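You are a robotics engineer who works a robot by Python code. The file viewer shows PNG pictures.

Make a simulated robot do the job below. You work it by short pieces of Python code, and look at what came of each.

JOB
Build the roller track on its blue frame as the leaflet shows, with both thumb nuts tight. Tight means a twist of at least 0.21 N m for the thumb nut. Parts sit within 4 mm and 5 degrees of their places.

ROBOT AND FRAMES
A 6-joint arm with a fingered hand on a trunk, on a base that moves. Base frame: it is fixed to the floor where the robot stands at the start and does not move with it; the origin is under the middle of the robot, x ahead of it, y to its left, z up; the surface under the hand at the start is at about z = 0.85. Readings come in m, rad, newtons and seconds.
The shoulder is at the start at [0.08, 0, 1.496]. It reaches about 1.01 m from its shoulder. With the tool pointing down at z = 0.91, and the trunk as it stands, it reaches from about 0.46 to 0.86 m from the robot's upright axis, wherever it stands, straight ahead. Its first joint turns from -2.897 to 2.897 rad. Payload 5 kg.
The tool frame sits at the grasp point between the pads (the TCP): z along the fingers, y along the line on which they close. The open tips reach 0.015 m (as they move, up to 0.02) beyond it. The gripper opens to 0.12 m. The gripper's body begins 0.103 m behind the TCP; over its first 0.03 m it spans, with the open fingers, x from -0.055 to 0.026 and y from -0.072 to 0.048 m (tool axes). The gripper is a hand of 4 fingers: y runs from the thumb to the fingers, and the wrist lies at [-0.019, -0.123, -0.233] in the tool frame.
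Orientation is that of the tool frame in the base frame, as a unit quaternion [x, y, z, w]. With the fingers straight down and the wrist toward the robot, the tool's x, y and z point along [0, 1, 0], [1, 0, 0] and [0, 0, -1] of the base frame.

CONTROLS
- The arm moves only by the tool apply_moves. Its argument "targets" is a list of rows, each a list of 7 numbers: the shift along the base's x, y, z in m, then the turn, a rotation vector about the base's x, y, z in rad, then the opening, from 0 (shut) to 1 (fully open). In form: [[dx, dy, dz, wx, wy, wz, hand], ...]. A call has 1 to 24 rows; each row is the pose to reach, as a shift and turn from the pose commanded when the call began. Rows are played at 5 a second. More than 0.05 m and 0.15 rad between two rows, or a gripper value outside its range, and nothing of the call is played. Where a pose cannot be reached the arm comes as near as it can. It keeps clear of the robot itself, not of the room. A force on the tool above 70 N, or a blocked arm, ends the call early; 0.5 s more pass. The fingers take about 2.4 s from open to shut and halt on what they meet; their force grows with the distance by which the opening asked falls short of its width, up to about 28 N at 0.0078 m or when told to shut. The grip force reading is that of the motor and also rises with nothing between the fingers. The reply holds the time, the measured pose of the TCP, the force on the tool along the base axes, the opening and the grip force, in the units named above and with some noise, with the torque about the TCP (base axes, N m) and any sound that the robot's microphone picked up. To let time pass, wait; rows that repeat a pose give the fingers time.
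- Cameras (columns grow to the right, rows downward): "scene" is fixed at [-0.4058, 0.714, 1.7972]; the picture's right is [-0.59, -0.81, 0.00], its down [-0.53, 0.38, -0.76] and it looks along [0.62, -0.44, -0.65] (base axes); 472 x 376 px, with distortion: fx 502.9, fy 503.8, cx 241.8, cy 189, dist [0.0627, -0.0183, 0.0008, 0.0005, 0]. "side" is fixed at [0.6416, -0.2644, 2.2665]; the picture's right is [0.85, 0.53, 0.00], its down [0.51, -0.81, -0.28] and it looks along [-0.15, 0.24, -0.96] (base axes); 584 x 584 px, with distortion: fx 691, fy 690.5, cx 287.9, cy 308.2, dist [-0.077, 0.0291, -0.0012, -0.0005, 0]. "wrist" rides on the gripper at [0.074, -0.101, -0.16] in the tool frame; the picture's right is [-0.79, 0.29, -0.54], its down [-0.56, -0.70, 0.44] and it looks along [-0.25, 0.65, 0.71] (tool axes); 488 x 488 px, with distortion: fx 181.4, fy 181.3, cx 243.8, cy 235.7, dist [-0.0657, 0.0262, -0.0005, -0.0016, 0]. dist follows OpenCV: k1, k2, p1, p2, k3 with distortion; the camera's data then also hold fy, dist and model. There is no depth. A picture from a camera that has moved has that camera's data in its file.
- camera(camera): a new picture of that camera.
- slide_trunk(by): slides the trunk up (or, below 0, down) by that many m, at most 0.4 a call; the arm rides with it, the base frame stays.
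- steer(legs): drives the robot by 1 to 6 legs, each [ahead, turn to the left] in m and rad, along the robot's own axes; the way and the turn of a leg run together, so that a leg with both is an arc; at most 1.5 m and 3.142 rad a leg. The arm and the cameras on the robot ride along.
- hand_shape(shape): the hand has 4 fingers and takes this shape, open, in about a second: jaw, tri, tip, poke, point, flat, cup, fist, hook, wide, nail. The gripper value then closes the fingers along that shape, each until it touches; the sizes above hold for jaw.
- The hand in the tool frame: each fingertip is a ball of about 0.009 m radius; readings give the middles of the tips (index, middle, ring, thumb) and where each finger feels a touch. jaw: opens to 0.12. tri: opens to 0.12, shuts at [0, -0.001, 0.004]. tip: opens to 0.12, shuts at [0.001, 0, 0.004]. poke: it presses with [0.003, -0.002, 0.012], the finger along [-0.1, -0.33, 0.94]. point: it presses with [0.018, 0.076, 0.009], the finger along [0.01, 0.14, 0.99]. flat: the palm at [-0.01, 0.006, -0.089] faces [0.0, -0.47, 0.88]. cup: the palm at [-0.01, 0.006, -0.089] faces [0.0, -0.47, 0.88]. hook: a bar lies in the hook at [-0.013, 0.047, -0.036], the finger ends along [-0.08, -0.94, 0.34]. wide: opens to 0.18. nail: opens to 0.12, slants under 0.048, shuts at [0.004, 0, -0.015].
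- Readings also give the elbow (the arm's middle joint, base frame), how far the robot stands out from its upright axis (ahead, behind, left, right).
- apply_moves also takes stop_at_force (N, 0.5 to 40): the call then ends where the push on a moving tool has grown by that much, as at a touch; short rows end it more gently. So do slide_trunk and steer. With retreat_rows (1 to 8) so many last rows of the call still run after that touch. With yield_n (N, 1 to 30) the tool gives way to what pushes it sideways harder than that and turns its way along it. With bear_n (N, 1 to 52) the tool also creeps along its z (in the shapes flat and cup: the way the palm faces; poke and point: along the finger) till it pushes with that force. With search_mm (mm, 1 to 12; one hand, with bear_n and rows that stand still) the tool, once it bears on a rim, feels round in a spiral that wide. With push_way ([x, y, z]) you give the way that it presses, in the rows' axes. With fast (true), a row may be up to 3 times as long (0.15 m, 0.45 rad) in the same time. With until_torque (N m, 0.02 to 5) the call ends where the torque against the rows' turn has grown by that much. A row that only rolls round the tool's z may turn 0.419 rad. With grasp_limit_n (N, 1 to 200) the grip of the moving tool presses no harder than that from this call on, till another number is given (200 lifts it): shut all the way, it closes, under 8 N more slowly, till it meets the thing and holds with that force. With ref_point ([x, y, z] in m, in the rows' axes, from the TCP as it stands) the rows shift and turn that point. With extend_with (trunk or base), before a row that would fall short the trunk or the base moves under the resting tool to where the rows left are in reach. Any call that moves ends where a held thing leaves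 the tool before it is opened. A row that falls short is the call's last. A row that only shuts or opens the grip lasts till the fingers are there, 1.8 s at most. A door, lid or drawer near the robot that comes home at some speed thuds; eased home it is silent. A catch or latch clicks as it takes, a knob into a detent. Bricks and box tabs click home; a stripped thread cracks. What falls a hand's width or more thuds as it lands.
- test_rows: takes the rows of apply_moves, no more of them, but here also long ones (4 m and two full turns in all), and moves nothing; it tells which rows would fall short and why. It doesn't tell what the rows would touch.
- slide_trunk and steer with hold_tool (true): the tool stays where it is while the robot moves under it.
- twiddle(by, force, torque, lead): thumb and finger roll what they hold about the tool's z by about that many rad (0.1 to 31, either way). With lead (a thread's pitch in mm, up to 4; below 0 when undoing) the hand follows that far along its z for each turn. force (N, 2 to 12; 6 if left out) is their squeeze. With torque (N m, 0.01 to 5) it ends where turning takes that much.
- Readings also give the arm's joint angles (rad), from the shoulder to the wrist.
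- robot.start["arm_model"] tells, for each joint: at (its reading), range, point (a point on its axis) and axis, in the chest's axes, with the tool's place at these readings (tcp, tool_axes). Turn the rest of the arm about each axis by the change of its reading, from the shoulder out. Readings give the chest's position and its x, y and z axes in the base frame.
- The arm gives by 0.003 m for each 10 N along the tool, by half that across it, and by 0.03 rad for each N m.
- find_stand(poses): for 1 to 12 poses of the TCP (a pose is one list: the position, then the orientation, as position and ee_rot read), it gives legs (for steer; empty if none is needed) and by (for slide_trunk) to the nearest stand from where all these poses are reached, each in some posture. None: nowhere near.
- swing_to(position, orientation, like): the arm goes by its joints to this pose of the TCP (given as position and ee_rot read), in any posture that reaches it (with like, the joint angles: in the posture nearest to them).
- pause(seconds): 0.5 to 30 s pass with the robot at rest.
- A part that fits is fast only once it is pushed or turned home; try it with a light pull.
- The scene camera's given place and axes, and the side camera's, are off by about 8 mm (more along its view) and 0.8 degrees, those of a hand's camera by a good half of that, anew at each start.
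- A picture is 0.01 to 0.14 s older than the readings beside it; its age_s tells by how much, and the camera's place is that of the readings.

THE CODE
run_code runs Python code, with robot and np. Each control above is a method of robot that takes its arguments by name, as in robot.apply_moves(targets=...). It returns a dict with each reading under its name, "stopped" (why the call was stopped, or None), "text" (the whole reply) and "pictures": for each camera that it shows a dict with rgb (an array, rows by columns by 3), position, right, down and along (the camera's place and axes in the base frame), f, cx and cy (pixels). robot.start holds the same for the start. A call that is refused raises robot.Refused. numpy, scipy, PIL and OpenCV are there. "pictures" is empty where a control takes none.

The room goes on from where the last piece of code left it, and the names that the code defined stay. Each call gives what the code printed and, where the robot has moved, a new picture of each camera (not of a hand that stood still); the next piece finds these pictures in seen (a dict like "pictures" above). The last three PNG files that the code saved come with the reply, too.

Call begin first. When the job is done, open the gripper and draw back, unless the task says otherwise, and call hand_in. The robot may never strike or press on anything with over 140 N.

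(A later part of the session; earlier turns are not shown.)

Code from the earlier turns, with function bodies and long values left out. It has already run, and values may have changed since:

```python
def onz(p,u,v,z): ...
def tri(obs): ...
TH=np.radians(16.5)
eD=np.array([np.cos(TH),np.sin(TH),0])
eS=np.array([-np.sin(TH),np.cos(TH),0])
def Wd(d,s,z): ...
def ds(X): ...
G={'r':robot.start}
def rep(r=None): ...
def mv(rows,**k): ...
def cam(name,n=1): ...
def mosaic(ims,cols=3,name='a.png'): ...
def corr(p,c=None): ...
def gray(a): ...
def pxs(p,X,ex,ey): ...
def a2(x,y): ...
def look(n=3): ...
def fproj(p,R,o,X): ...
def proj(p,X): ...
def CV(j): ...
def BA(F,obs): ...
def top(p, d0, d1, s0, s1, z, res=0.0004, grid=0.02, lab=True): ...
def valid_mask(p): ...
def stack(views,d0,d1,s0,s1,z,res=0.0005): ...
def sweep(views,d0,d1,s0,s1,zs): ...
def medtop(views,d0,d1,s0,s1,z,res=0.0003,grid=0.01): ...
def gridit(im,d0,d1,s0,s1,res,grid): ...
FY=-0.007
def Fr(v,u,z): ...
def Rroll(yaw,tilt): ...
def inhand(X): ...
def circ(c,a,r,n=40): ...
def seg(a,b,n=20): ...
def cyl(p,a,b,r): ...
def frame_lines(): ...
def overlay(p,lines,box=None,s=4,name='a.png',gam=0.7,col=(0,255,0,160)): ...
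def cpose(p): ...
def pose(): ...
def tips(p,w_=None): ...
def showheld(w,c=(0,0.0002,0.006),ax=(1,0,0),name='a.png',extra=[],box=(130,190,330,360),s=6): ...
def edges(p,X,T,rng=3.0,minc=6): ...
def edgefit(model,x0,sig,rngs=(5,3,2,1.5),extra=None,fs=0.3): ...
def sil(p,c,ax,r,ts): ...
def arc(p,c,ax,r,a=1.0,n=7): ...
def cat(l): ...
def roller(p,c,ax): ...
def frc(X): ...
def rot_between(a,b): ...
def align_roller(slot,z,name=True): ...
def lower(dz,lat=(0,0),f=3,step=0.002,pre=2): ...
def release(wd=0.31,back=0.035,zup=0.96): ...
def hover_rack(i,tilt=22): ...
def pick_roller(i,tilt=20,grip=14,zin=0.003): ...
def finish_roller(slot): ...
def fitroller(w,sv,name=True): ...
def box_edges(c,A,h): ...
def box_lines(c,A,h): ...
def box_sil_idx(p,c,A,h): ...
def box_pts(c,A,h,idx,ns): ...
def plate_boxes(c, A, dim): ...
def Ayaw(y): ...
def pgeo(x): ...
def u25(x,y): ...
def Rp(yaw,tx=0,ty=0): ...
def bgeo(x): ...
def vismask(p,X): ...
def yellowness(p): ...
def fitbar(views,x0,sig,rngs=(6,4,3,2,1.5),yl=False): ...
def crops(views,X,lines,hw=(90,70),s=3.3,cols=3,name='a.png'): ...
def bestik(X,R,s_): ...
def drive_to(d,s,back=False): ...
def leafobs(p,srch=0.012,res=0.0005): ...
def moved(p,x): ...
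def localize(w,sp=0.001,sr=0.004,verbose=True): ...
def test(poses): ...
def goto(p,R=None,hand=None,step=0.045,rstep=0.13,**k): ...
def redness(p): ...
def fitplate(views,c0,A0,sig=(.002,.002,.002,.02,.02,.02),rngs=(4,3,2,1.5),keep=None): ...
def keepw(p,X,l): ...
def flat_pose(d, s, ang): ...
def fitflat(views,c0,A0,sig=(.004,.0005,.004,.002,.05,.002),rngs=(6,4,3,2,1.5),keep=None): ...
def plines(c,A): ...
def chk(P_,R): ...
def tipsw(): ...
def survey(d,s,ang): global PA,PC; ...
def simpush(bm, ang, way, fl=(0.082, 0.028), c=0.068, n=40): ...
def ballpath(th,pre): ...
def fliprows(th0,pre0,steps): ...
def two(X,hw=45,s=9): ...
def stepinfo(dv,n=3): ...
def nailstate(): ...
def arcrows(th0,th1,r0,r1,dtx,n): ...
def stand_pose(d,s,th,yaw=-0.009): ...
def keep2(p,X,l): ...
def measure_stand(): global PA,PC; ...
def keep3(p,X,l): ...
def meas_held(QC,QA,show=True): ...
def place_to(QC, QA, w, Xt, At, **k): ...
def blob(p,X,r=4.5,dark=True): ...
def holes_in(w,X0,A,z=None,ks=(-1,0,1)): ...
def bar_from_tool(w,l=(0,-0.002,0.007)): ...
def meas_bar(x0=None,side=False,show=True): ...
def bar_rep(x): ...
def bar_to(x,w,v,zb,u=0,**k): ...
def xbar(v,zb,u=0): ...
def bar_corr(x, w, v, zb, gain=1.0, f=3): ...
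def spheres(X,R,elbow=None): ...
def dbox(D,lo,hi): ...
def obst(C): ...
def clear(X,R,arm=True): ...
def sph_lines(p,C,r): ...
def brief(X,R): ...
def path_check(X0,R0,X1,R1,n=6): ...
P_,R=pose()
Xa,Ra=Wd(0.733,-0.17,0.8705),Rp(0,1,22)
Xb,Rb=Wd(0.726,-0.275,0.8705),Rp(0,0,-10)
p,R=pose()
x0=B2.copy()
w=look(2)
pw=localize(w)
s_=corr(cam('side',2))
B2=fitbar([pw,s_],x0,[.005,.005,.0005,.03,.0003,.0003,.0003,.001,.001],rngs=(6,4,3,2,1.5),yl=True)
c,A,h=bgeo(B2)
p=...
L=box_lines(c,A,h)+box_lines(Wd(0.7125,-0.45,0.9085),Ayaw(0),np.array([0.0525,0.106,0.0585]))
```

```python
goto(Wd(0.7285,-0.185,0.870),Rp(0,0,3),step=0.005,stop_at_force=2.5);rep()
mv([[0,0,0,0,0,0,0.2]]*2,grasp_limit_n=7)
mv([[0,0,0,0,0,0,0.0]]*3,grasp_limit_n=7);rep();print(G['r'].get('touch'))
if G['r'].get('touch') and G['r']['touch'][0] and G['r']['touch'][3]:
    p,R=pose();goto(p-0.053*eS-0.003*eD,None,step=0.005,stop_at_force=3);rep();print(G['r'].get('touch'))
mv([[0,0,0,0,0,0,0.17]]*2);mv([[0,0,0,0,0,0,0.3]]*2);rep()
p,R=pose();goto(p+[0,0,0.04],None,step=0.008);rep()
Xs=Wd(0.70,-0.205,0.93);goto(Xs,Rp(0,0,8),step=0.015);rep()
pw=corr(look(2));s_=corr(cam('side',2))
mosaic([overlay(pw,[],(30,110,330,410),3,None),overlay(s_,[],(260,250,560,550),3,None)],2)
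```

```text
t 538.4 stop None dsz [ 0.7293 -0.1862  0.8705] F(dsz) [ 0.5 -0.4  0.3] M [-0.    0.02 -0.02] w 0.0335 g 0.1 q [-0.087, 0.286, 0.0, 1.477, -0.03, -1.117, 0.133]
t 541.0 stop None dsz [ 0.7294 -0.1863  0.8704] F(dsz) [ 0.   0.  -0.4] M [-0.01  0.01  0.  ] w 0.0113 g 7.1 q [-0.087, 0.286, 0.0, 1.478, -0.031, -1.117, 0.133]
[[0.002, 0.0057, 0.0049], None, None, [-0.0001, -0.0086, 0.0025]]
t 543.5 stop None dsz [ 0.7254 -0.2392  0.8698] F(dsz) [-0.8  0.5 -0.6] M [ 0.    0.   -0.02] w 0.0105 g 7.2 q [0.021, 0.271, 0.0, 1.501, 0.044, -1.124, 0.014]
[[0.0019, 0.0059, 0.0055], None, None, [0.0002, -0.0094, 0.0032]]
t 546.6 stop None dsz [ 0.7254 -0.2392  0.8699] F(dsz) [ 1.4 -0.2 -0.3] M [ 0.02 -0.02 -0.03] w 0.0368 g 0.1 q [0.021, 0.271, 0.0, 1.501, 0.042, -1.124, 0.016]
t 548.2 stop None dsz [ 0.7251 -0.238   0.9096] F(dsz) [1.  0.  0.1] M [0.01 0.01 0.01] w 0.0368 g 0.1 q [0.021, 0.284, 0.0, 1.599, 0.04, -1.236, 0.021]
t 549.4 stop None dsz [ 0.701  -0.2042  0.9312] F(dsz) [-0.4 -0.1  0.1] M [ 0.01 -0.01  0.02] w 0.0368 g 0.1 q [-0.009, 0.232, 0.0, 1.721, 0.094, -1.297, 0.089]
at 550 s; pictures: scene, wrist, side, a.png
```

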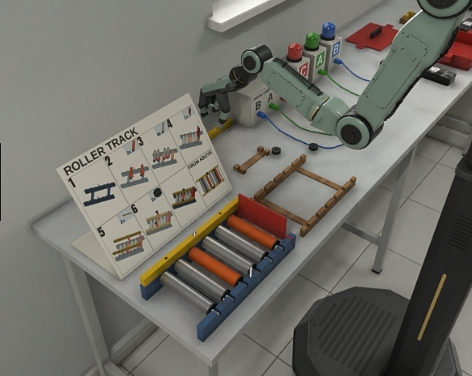

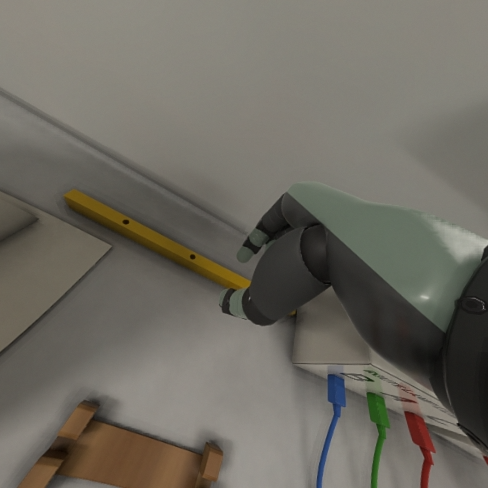

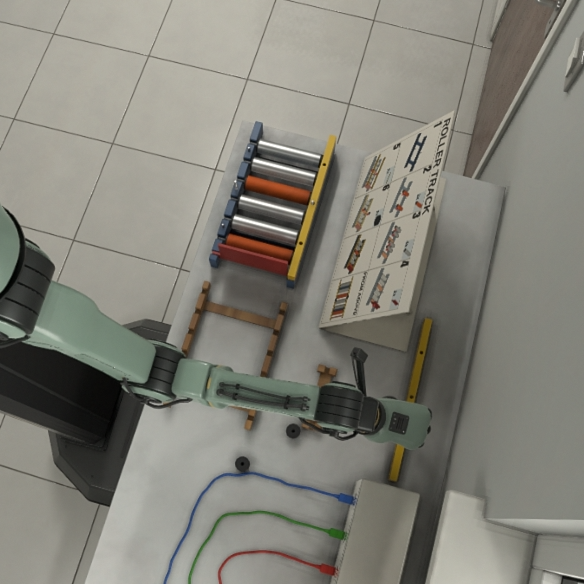

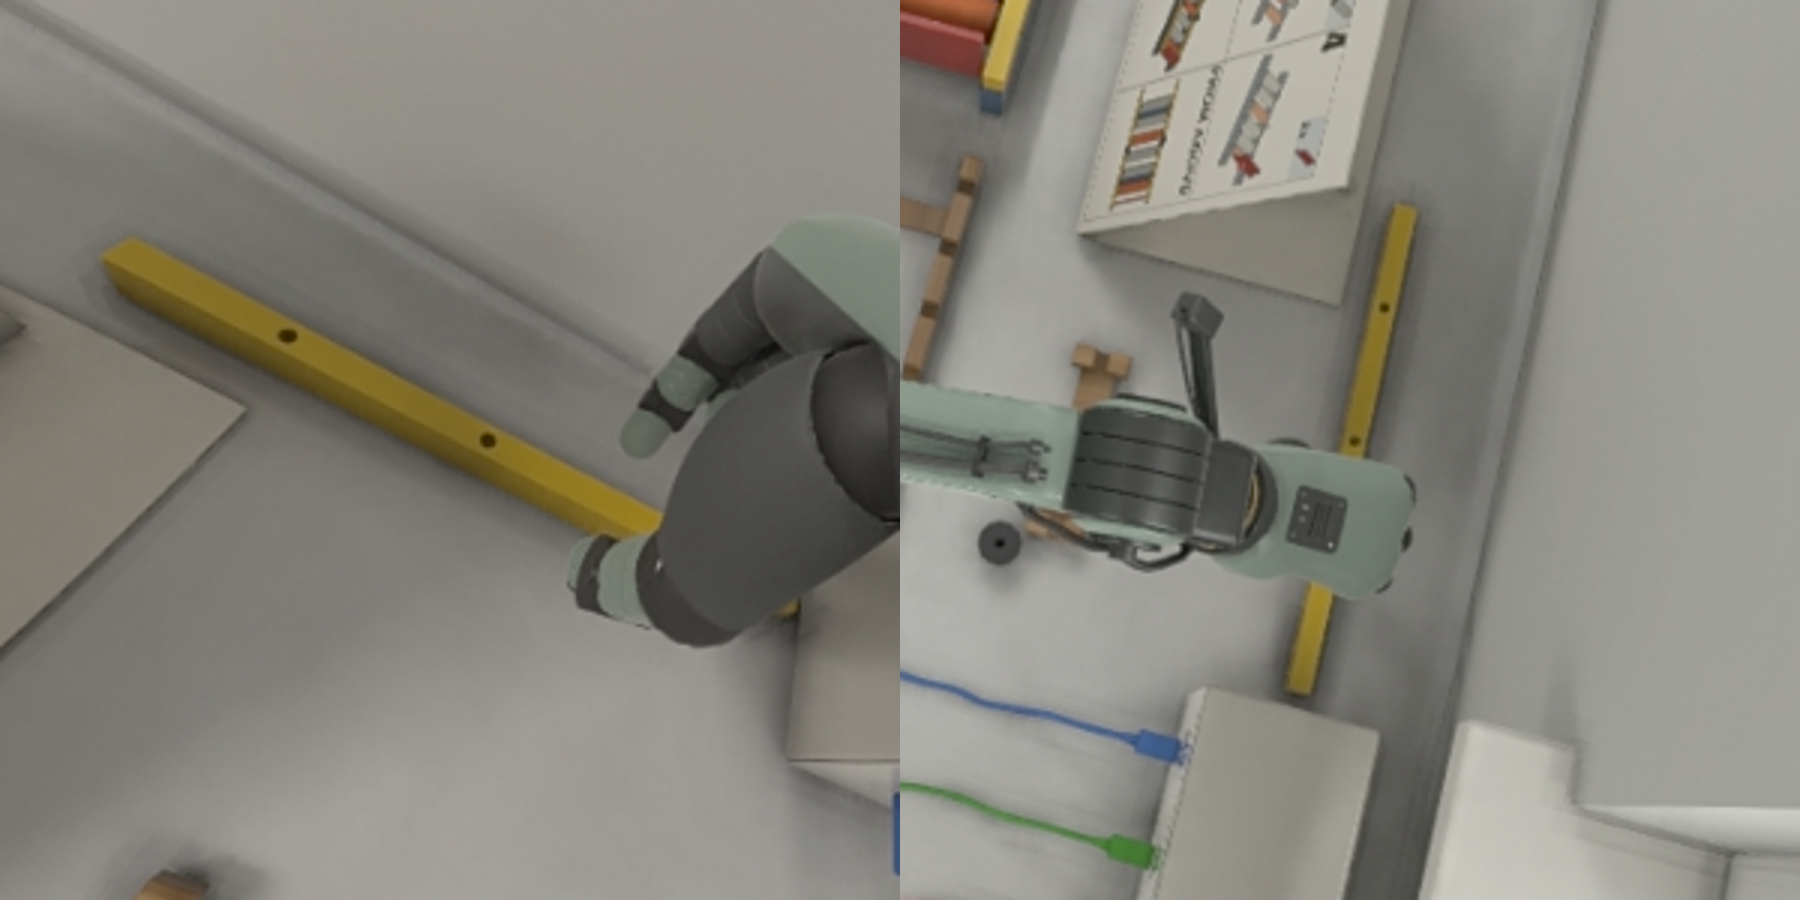

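```python
G['r']=robot.hand_shape(shape='tri');G['hand']=1.0
mv([[0,0,0,0,0,0,0.33]]*2);rep()
pw=corr(look(2));s_=corr(cam('side',2))
H={}
for k in (0,1):
    X=Wd(0.724,-0.151+k*0.0964,0.874)
    for nm,p,r_ in (('w',pw,5.5),('si',s_,3.5)):
        uv,n=blob(p,X,r_);H[nm,k]=onz(p,*uv,0.874);print(k,nm,ds(H[nm,k]),round(n,1))
x0=B2.copy();x0[:7]=[0.724,-0.151,0.862,1.58,0.1712,0.007,0.012]
B2=fitbar([pw,s_],x0,[.005,.005,.0002,.03,.0002,.0002,.0002,.001,.001],rngs=(4,3,2,1.5),yl=True)
for ty in (5,8,10,12): print(ty,brief(Wd(0.725,-0.151,0.869),Rp(0.01,0,ty)),brief(Wd(0.725,-0.151,0.93),Rp(0.01,0,ty))[0],brief(Wd(0.725,-0.151,1.0),Rp(0.01,0,ty))[0])
```

```text
t 553.5 stop None dsz [ 0.7014 -0.2045  0.9312] F(dsz) [-0.  -0.5  0.8] M [-0.02 -0.01 -0.01] w 0.0393 g 0.1 q [-0.005, 0.234, 0.0, 1.719, 0.098, -1.297, 0.087]
0 w [ 0.7222 -0.1497  0.874 ] 16.1
0 si [ 0.724  -0.1513  0.874 ] 5.9
1 w [ 0.7218 -0.054   0.874 ] 17.6
1 si [ 0.7237 -0.0551  0.874 ] 5.7
[ 0.7256 -0.1475  0.8567  1.5763  0.173   0.007   0.0122  0.0002 -0.0001] 0.08012135714373855
[ 0.7256 -0.1476  0.8567  1.5762  0.173   0.0069  0.0123  0.0002 -0.0001] 0.06086295659687477
5 ({'leaf': (0.01, 18), 'wall': (0.046, 2), 'table': (0.004, 0)}, (array([-0.13,  0.28,  0.  ,  1.47, -0.02, -1.11,  0.18]), np.float64(0.0), np.float64(0.9))) {'leaf': (0.018, 18), 'wall': (0.046, 2)} {'wall': (0.046, 2)}
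8 ({'leaf': (0.019, 18), 'wall': (0.046, 2), 'table': (0.004, 0)}, (array([-0.11,  0.28,  0.  ,  1.47,  0.04, -1.09,  0.17]), np.float64(0.0), np.float64(0.91))) {'leaf': (0.026, 18), 'wall': (0.046, 2)} {'wall': (0.046, 2)}
10 ({'leaf': (0.025, 18), 'wall': (0.046, 2), 'table': (0.004, 0)}, (array([-0.09,  0.28,  0.  ,  1.47,  0.08, -1.09,  0.16]), np.float64(0.0), np.float64(0.92))) {'leaf': (0.032, 18), 'wall': (0.046, 2)} {'wall': (0.046, 2)}
12 ({'leaf': (0.032, 18), 'wall': (0.046, 2), 'table': (0.004, 0)}, (array([-0.08,  0.27,  0.  ,  1.47,  0.12, -1.08,  0.15]), np.float64(0.0), np.float64(0.93))) {'leaf': (0.038, 18), 'wall': (0.046, 2)} {'wall': (0.046, 2)}
at 554 s; pictures: scene, wrist, side
```

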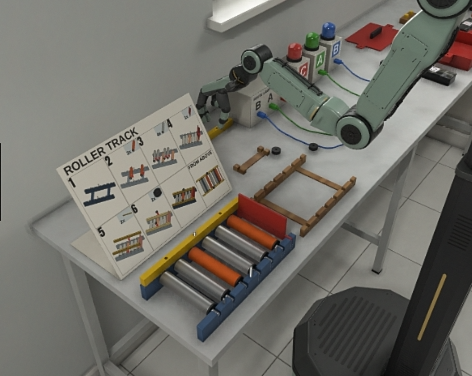

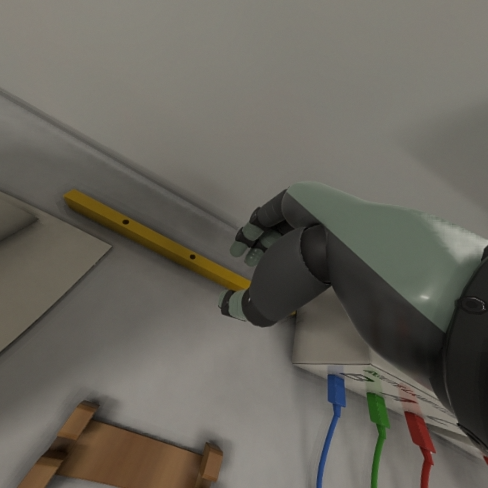

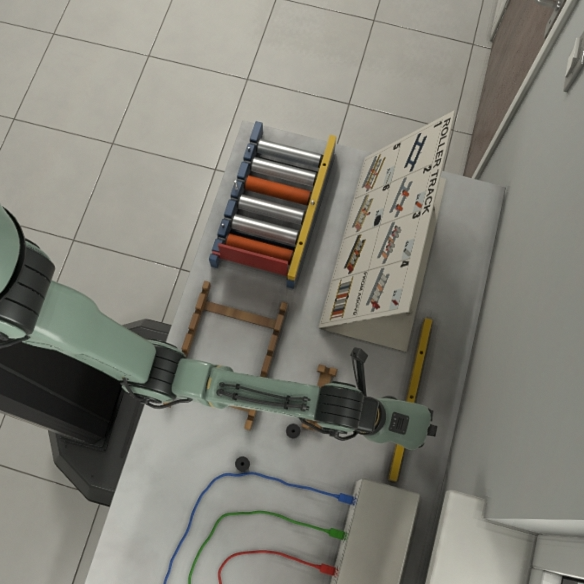

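```python
RB=Rp(0.02,0,10);XB=Wd(0.7248,-0.151,0.869)
goto(XB+[0,0,0.04],RB,step=0.01,stop_at_force=3);rep()
goto(XB,RB,step=0.005,stop_at_force=2.5);rep()
w=look(2);A=bgeo(B2)[1];o=holes_in(w,Wd(0.7235,-0.1505,0.873),A,ks=(0,1))
for k in o: print(k,ds(o[k][0]),w['R'].T@(o[k][0]-w['tcp']),o[k][1:])
print(tipsw())
pw=corr(w);s_=corr(cam('side',2))
mosaic([overlay(pw,[],(100,150,320,370),900/220,None),overlay(s_,[],(300,300,480,480),5,None)],2)
```

```text
t 556.9 stop None dsz [ 0.7246 -0.1529  0.9103] F(dsz) [-0.3  0.1 -0.4] M [-0.02 -0.    0.  ] w 0.0396 g 0.1 q [-0.091, 0.293, 0.0, 1.574, 0.086, -1.21, 0.15]
t 559.1 stop None dsz [ 0.7258 -0.1502  0.8685] F(dsz) [-1.6 -0.1 -0.1] M [ 0.05 -0.02 -0.01] w 0.0396 g 0.1 q [-0.096, 0.276, 0.0, 1.473, 0.086, -1.08, 0.141]
0 [ 0.7239 -0.152   0.873 ] [-0.0001 -0.0012 -0.0038] (array([240.2347, 273.3657]), np.float64(25.467236467236468))
1 [ 0.7235 -0.0552  0.873 ] [0.0953 0.0005 0.0128] (array([157.0571, 228.8878]), np.float64(28.525096525096526))
[[ 0.7536 -0.139   0.8662]
 [ 0.7538 -0.1613  0.8637]
 [ 0.717  -0.1942  0.9281]
 [ 0.6947 -0.1515  0.8656]]
at 560 s; pictures: scene, wrist, side, a.png
```

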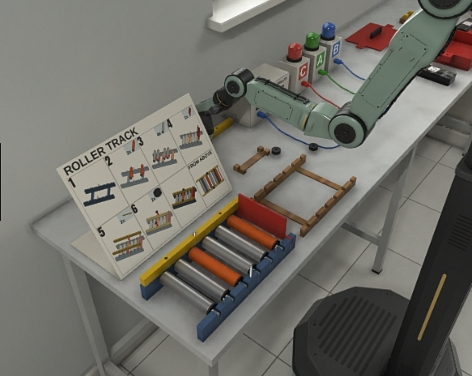

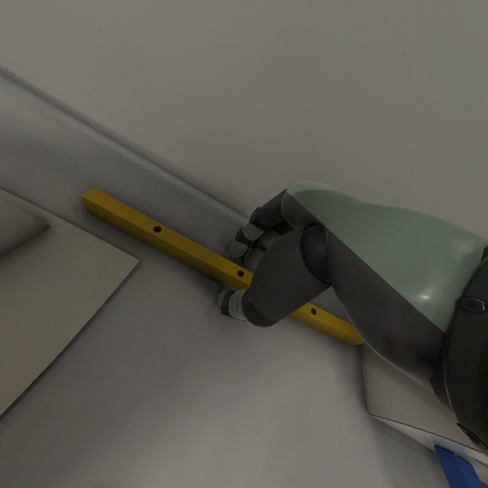

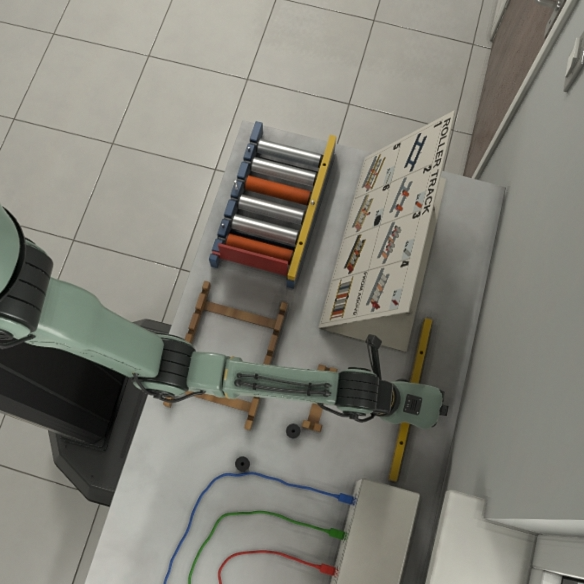

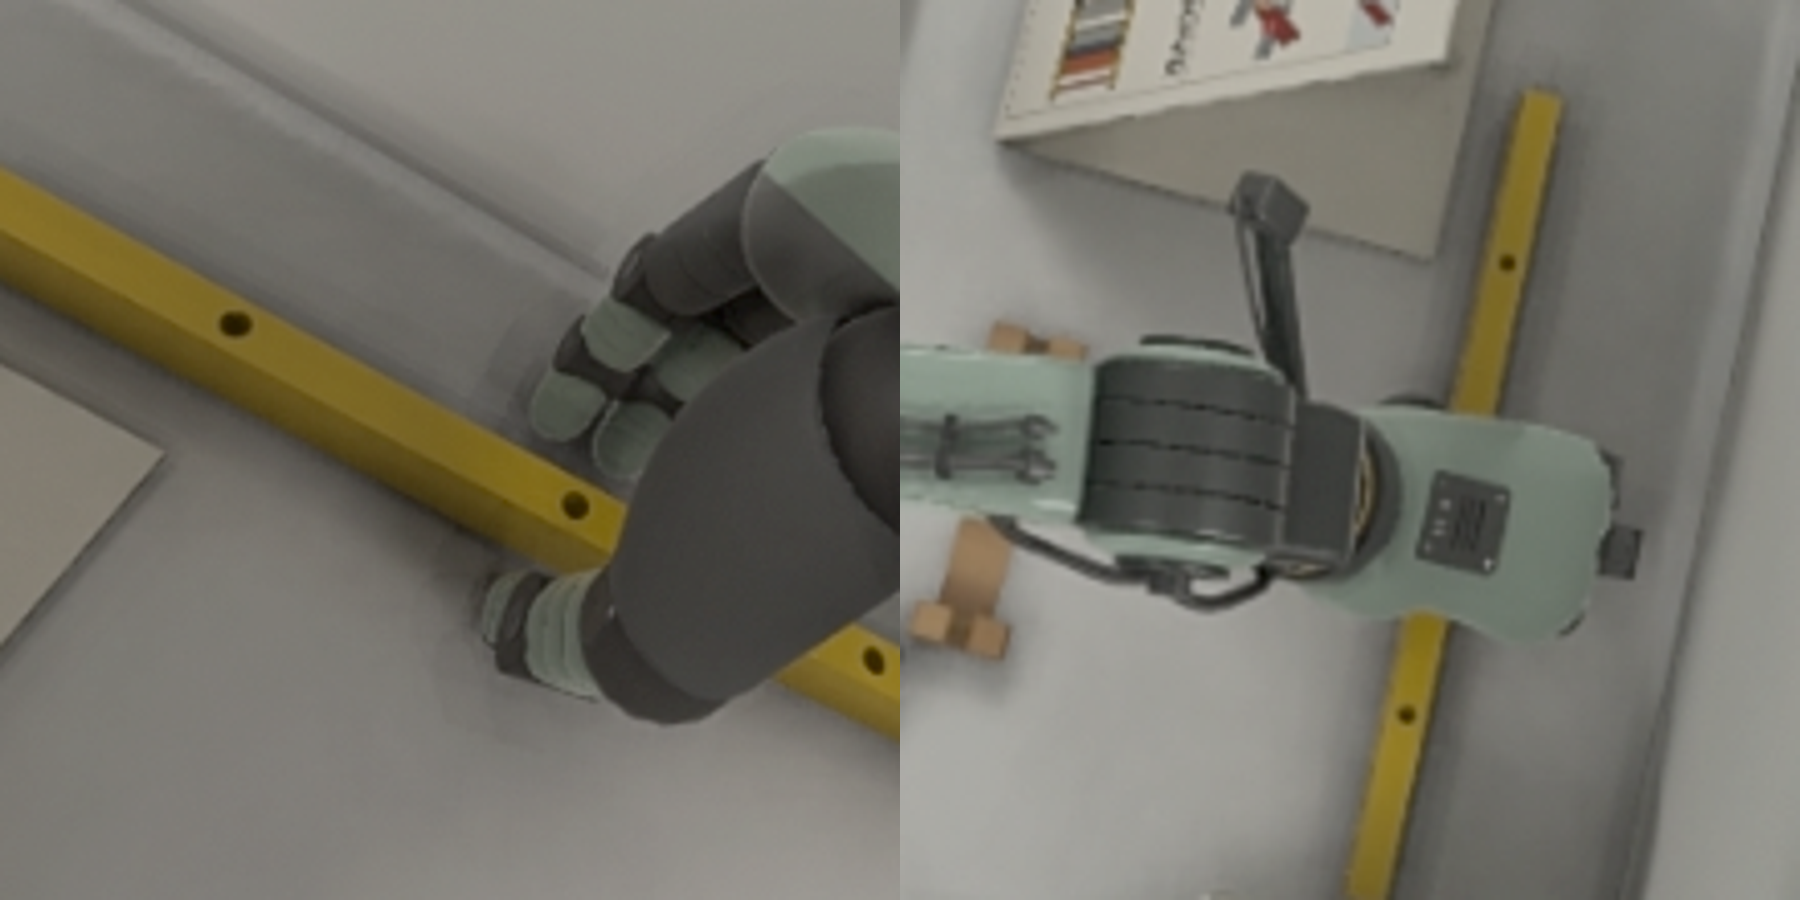

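```python
mv([np.r_[-0.001*eS+0.0005*eD,0,0,0,0.22]]*2,grasp_limit_n=16);rep()
mv([[0,0,0,0,0,0,0.0]]*3,grasp_limit_n=16);rep();print(G['r']['fingertips'],G['r'].get('touch'))
p,R=pose();goto(p+[0,0,0.012],None,step=0.003,stop_at_force=6);rep()
p,R=pose();goto(p+[0,0,0.02],None,step=0.005,stop_at_force=4);rep();print(G['r'].get('touch'))
w=look(2);pw=corr(w);s_=corr(cam('side',2))
x0=bar_from_tool(w);x0[3]=np.pi/2
xb=fitbar([pw,s_],x0,[.002,.002,.001,.04,.0002,.0002,.0002,.04,.02],rngs=(6,4,3,2,1.5),yl=True);c,A,h=bgeo(xb);print([ds(c+A[:,0]*k) for k in(-0.172,0,0.172)])
P_,R=pose();Xa=Wd(0.722,-0.153,1.015);Xb=Wd(0.70,-0.26,1.015);Xc=Wd(0.58,-0.27,1.015)
print(path_check(P_,R,Xa,R),path_check(Xa,R,Xb,R),path_check(Xb,R,Xc,R));print(test([(Xa,R),(Xb,R),(Xc,R)]))
L=box_lines(c,A,h);mosaic([overlay(pw,L,(60,120,400,460),900/340,None),overlay(s_,L,(300,300,500,500),4.5,None)],2)
```

```text
t 560.4 stop None dsz [ 0.7256 -0.1516  0.8694] F(dsz) [ 0.2 -0.9 -0.3] M [ 0.07  0.06 -0.01] w 0.0308 g 5.0 q [-0.094, 0.276, 0.0, 1.471, 0.086, -1.08, 0.141]
t 562.1 stop None dsz [ 0.7256 -0.1515  0.8693] F(dsz) [ 0.2 -0.1 -0.7] M [-0.02 -0.03  0.03] w 0.011 g 16.2 q [-0.094, 0.278, 0.0, 1.471, 0.087, -1.08, 0.14]
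[[0.0105, 0.0126, 0.0048], [-0.0114, 0.0117, 0.0043], [-0.0336, -0.0077, -0.069], [0.0001, -0.0164, 0.0032]] [[0.0104, 0.0061, 0.0043], [-0.0107, 0.0046, 0.0049], None, [-0.0003, -0.0084, 0.0033]]
t 563.4 stop None dsz [ 0.7265 -0.1507  0.8818] F(dsz) [ 0.3  0.6 -1.3] M [ 0.03 -0.02 -0.02] w 0.0101 g 15.8 q [-0.096, 0.279, 0.0, 1.503, 0.084, -1.114, 0.145]
t 564.9 stop None dsz [ 0.7264 -0.1509  0.9021] F(dsz) [-0.7 -0.1 -0.5] M [-0.03 -0.04  0.02] w 0.0101 g 16.6 q [-0.094, 0.284, 0.0, 1.555, 0.082, -1.171, 0.148]
[[0.0124, 0.0055, 0.0039], [-0.0115, 0.0049, 0.0047], None, [0.0006, -0.0089, 0.0028]]
[ 0.7249 -0.148   0.8913  1.5692  0.1729  0.0075  0.0122  0.0163  0.01  ] 0.08786718470075332
[ 0.725  -0.1479  0.8912  1.5688  0.1729  0.0075  0.0123  0.0168  0.008 ] 0.06794230834415617
[array([ 0.7246, -0.3199,  0.8941]), array([ 0.725 , -0.1479,  0.8912]), array([0.7253, 0.0241, 0.8883])]
{'leaf': (0.027, 18, np.float64(0.0)), 'wall': (0.046, 2, np.float64(0.0)), 'table': (0.036, 0, np.float64(0.0))} {'wall': (0.049, 2, np.float64(0.0)), 'sill': (0.03, 6, np.float64(1.0))} {'sill': (0.03, 6, np.float64(0.0))}
every row is in reach
fingertips at the last pose, as now bent (base frame): [[0.641, -0.081, 1.014], [0.648, -0.101, 1.009], [0.641, -0.141, 1.086], [0.617, -0.1, 1.013]]
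at 565 s; pictures: scene, wrist, side, a.png
```

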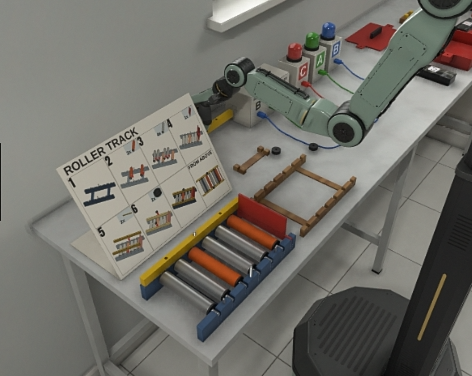

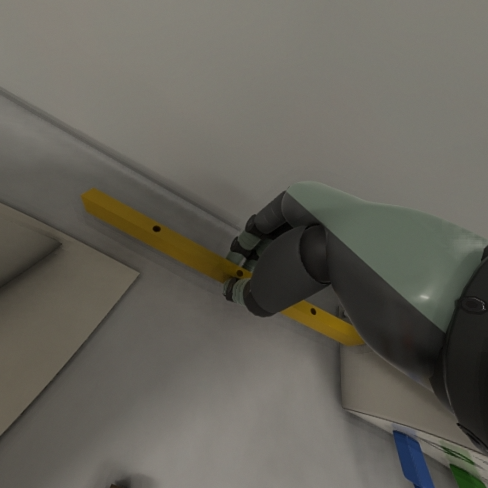

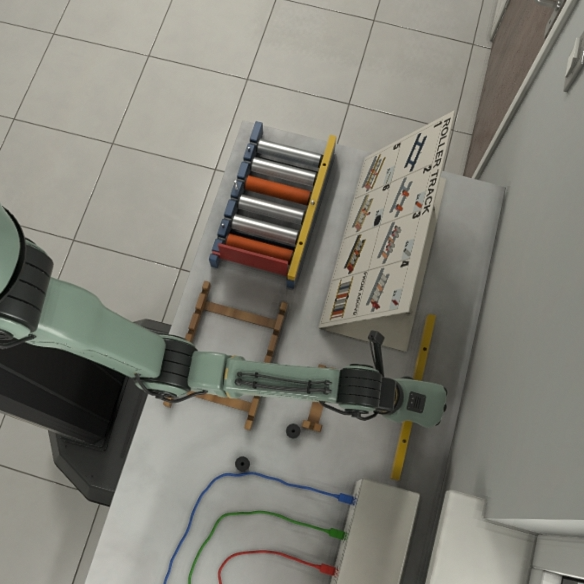

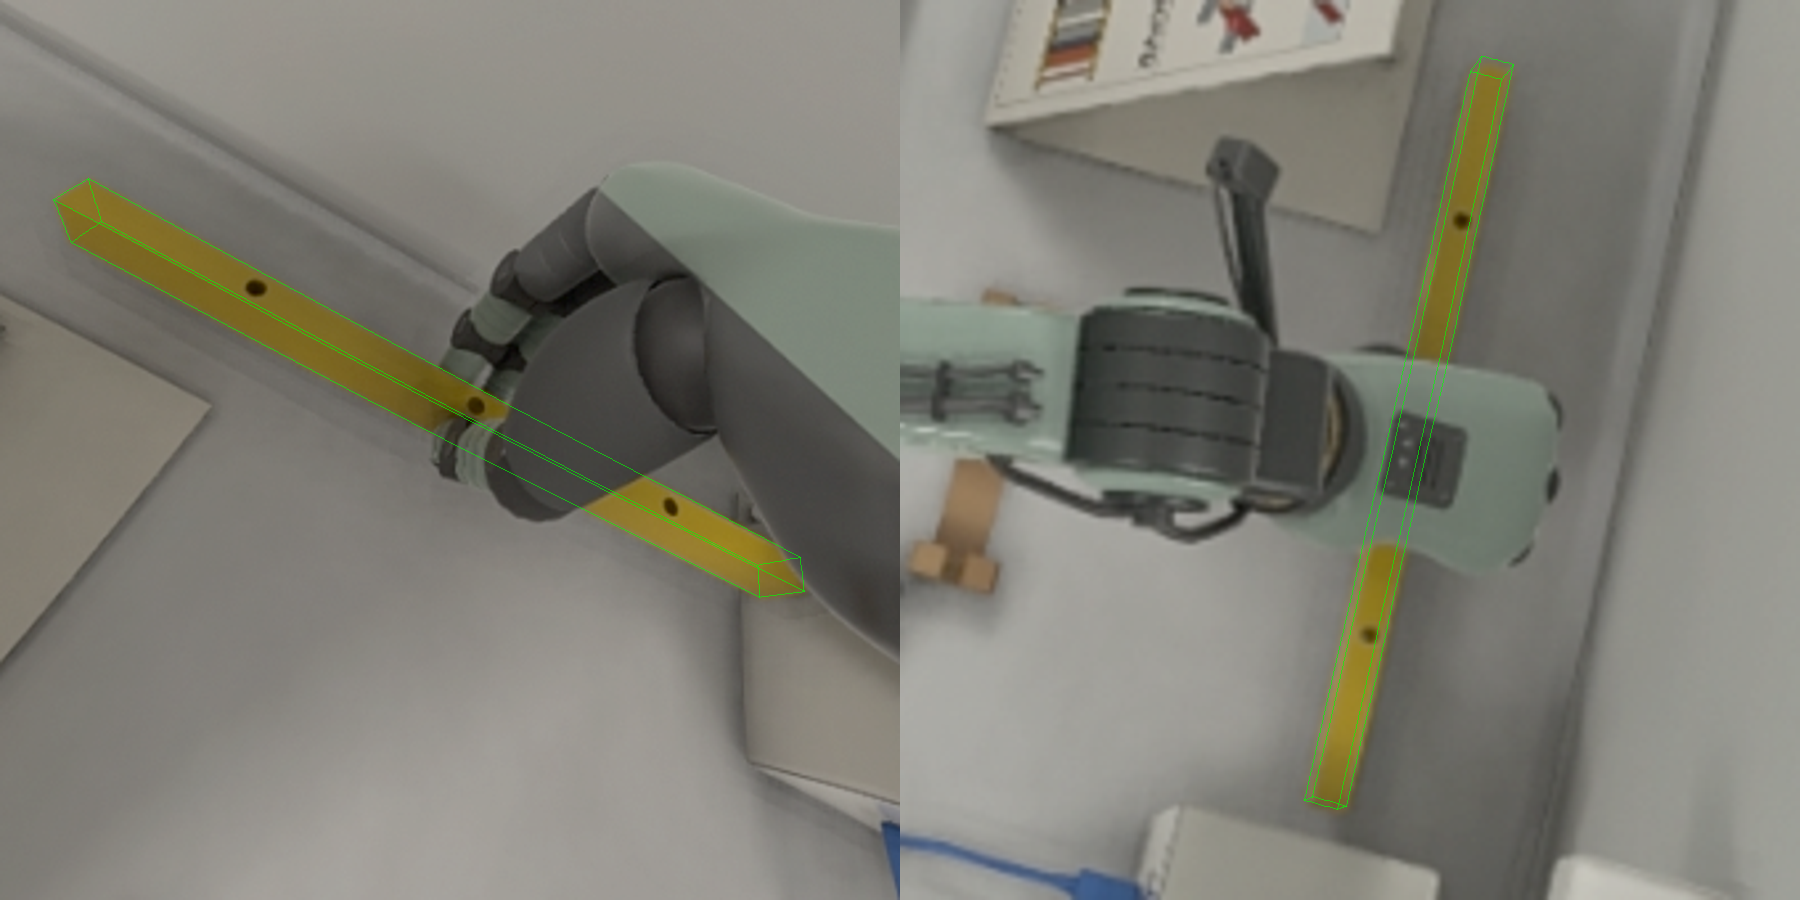

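```python
goto(Xa,R,step=0.008,stop_at_force=4);rep()
if not G['r']['stopped']: goto(Wd(0.695,-0.26,1.015),R,step=0.008,stop_at_force=4);rep()
s1=corr(cam('side',1));w1=cam('wrist',1)
mosaic([overlay(corr(w1),[],(0,0,488,488),900/488,None),overlay(s1,[],(260,270,560,570),3,None)],2)
```

```text
t 570.5 stop None dsz [ 0.7232 -0.1541  1.0161] F(dsz) [-0.4  0.2 -0.6] M [ 0.02 -0.02  0.06] w 0.0103 g 16.0 q [-0.091, 0.363, 0.0, 1.789, 0.079, -1.484, 0.171]
t 575.3 stop None dsz [ 0.6945 -0.2598  1.0168] F(dsz) [ 0.2  0.  -0.9] M [ 0.02 -0.03  0.  ] w 0.0103 g 16.1 q [0.134, 0.302, 0.0, 1.887, 0.216, -1.546, -0.007]
at 575 s; pictures: scene, wrist, side, a.png
```

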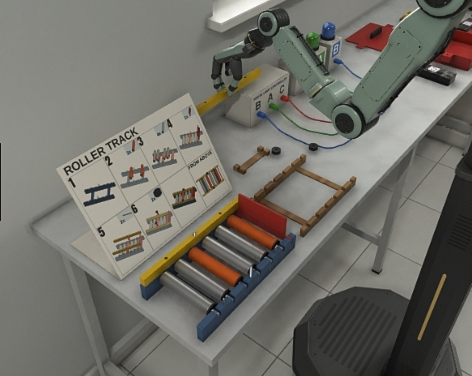

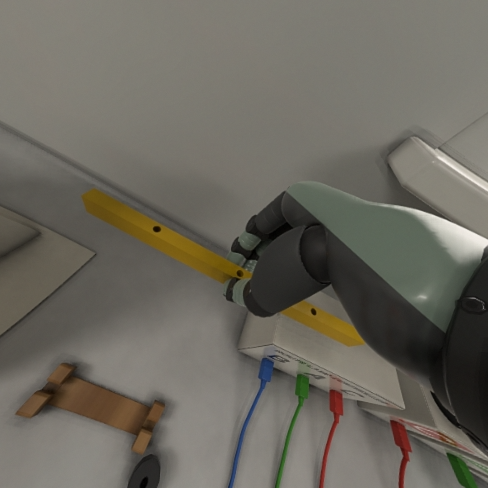

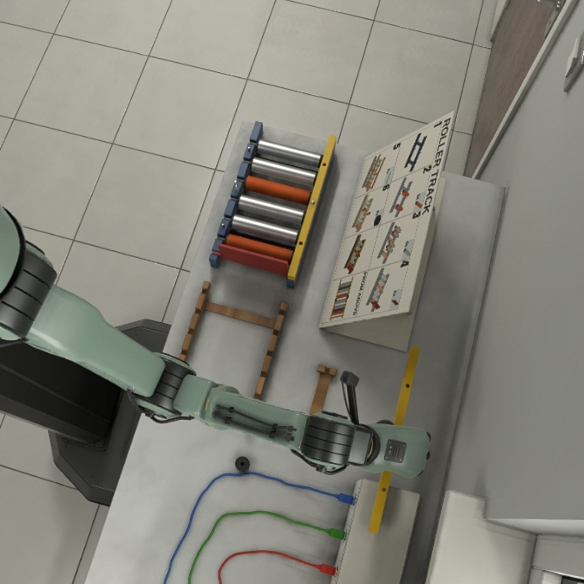

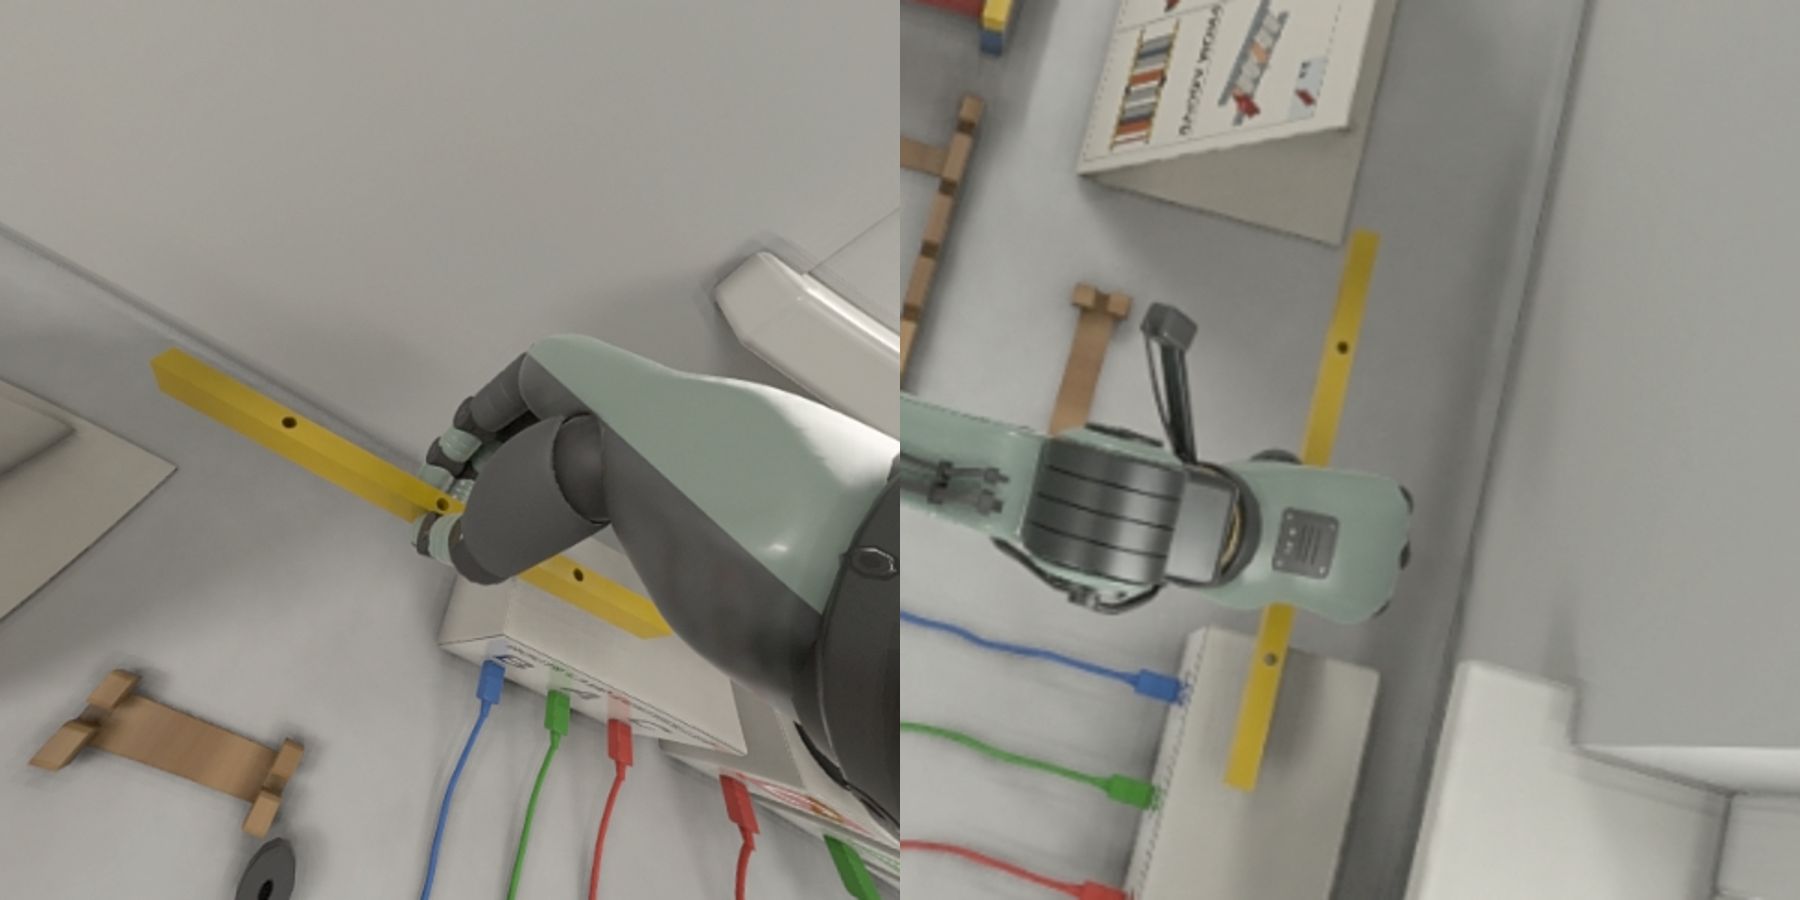

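```python
goto(Wd(0.59,-0.275,1.015),R,step=0.015);rep()
G['r']=robot.steer(legs=[[-0.19,0]]);rep();print(ds([*G['r']['robot x, y, heading'][:2],0]),G['r']['robot x, y, heading'][2]-TH)
G['r']=robot.slide_trunk(by=0.05);rep()
P_,R=pose();RN=Rp(FY+0.02,-1,10);XT=Fr(-0.0867,0,0.975)
print(test([(Wd(0.34,-0.05,1.03),RN),(XT+[0,0,0.05],RN),(XT-[0,0,0.062],RN)]),path_check(P_,R,XT+[0,0,0.05],RN),clear(XT-[0,0,0.062],RN)[1])
```

```text
t 577.2 stop None dsz [ 0.5907 -0.2737  1.0163] F(dsz) [-0.1 -0.7 -1.5] M [ 0.05 -0.02  0.  ] w 0.0103 g 16.0 q [0.204, 0.082, 0.0, 2.187, 0.26, -1.635, -0.044]
t 578.9 stop None dsz [ 0.4019 -0.2793  1.014 ] F(dsz) [ 0.6  0.2 -1.4] M [0.02 0.02 0.  ] w 0.0103 g 16.5 q [0.204, 0.082, 0.0, 2.187, 0.258, -1.637, -0.044]
[-0.1547 -0.2778  0.    ] 0.03202067342093562
t 580.1 stop None dsz [ 0.4009 -0.2789  1.0652] F(dsz) [-0.7  0.7 -1.1] M [ 0.02 -0.01  0.  ] w 0.0103 g 15.8 q [0.204, 0.082, 0.0, 2.187, 0.258, -1.635, -0.042]
every row is in reach
fingertips at the last pose, as now bent (base frame): [[0.194, 0.27, 0.911], [0.2, 0.25, 0.907], [0.193, 0.21, 0.983], [0.169, 0.251, 0.91]] {} (array([-1.09,  0.18,  0.  ,  1.58, -0.53, -1.32,  1.18]), np.float64(0.0), np.float64(0.69))
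at 580 s; pictures: scene, wrist, side
```

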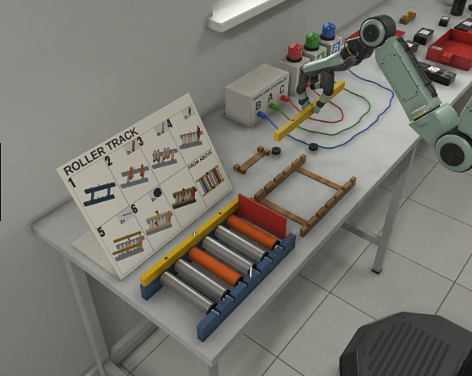

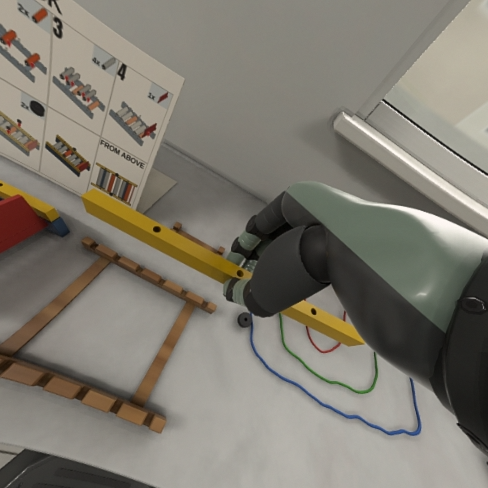

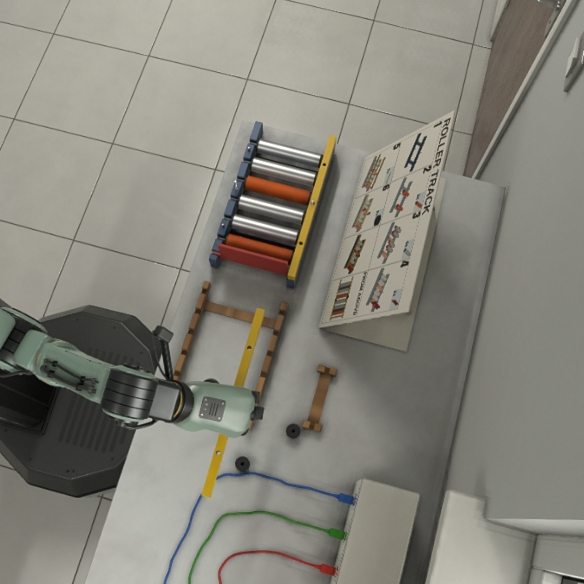

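```python
goto(Wd(0.36,-0.03,1.04),RN,step=0.03);goto(XT+[0,0,0.05],RN,step=0.03);rep()
goto(XT,RN,step=0.015);rep()
xb,w,vs=meas_bar(xbar(-0.0867,0.957),side=True);bar_rep(xb)
def hole_chk(xb,vs):
    c,A,h=bgeo(xb)
    for k in (-1,1):
        X=c+A[:,0]*k*0.0964+A[:,2]*h[2];ob=[];s=''
        for p,r_ in zip(vs,(4.5,2.4,3.2)):
            uv,n=blob(p,X,r_);s+=f' {(uv-proj(p,X)[0]).round(2)} {n:.0f}';ob.append((p,*uv))
        T,e=tri(ob);print(k,s,frc(T),frc(X),np.round(e,4))
hole_chk(xb,vs)
```

```text
t 585.8 stop None dsz [0.2517 0.1922 1.0272] F(dsz) [ 0.1  0.4 -1.1] M [ 0.02  0.02 -0.01] w 0.0083 g 16.1 q [-1.091, 0.248, 0.0, 1.834, -0.51, -1.602, 1.021]
t 586.9 stop None dsz [0.2484 0.1922 0.9741] F(dsz) [ 0.5 -0.5 -1.3] M [-0.01  0.01 -0.03] w 0.0083 g 15.8 q [-1.098, 0.204, 0.0, 1.731, -0.518, -1.473, 1.087]
marks 16 cam shift [ 0.0002 -0.0009 -0.0002] rot [ 0.0003  0.0001 -0.0013] tcp shift [ 0.0002 -0.001  -0.0002] res 0.04
[ 0.2467  0.1919  0.9662  1.5755  0.1712  0.0071  0.012  -0.0114  0.0228] 0.13518773717841012
[ 0.2467  0.1919  0.9662  1.5757  0.1711  0.007   0.0121 -0.0117  0.0228] 0.09379907611364015
in tool [-0.0026 -0.0025  0.0074] axis [0.9873 0.0132 0.1583] up [ 0.1575  0.0479 -0.9864] F [-0.3132 -0.0011 -0.85  ]
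bottom holes [array([-0.089 , -0.0973,  0.953 ]), array([-0.0902, -0.0009,  0.9541]), array([-0.0913,  0.0955,  0.9552])] roll deg 1.3
-1  [-0.4  0.5] 20 [-1.67  0.16] 5 [ 0.23 -0.78] 5 [-0.088  -0.0957  0.9774] [-0.0885 -0.0975  0.9771] [0.0019 0.0024 0.0005]
1  [-0.87  0.22] 27 [-0.39  0.9 ] 4 [-0.02  0.42] 5 [-0.0906  0.096   0.9773] [-0.0908  0.0952  0.9793] [0.0005 0.0003 0.0007]
at 587 s; pictures: scene, wrist, side, a.png
```

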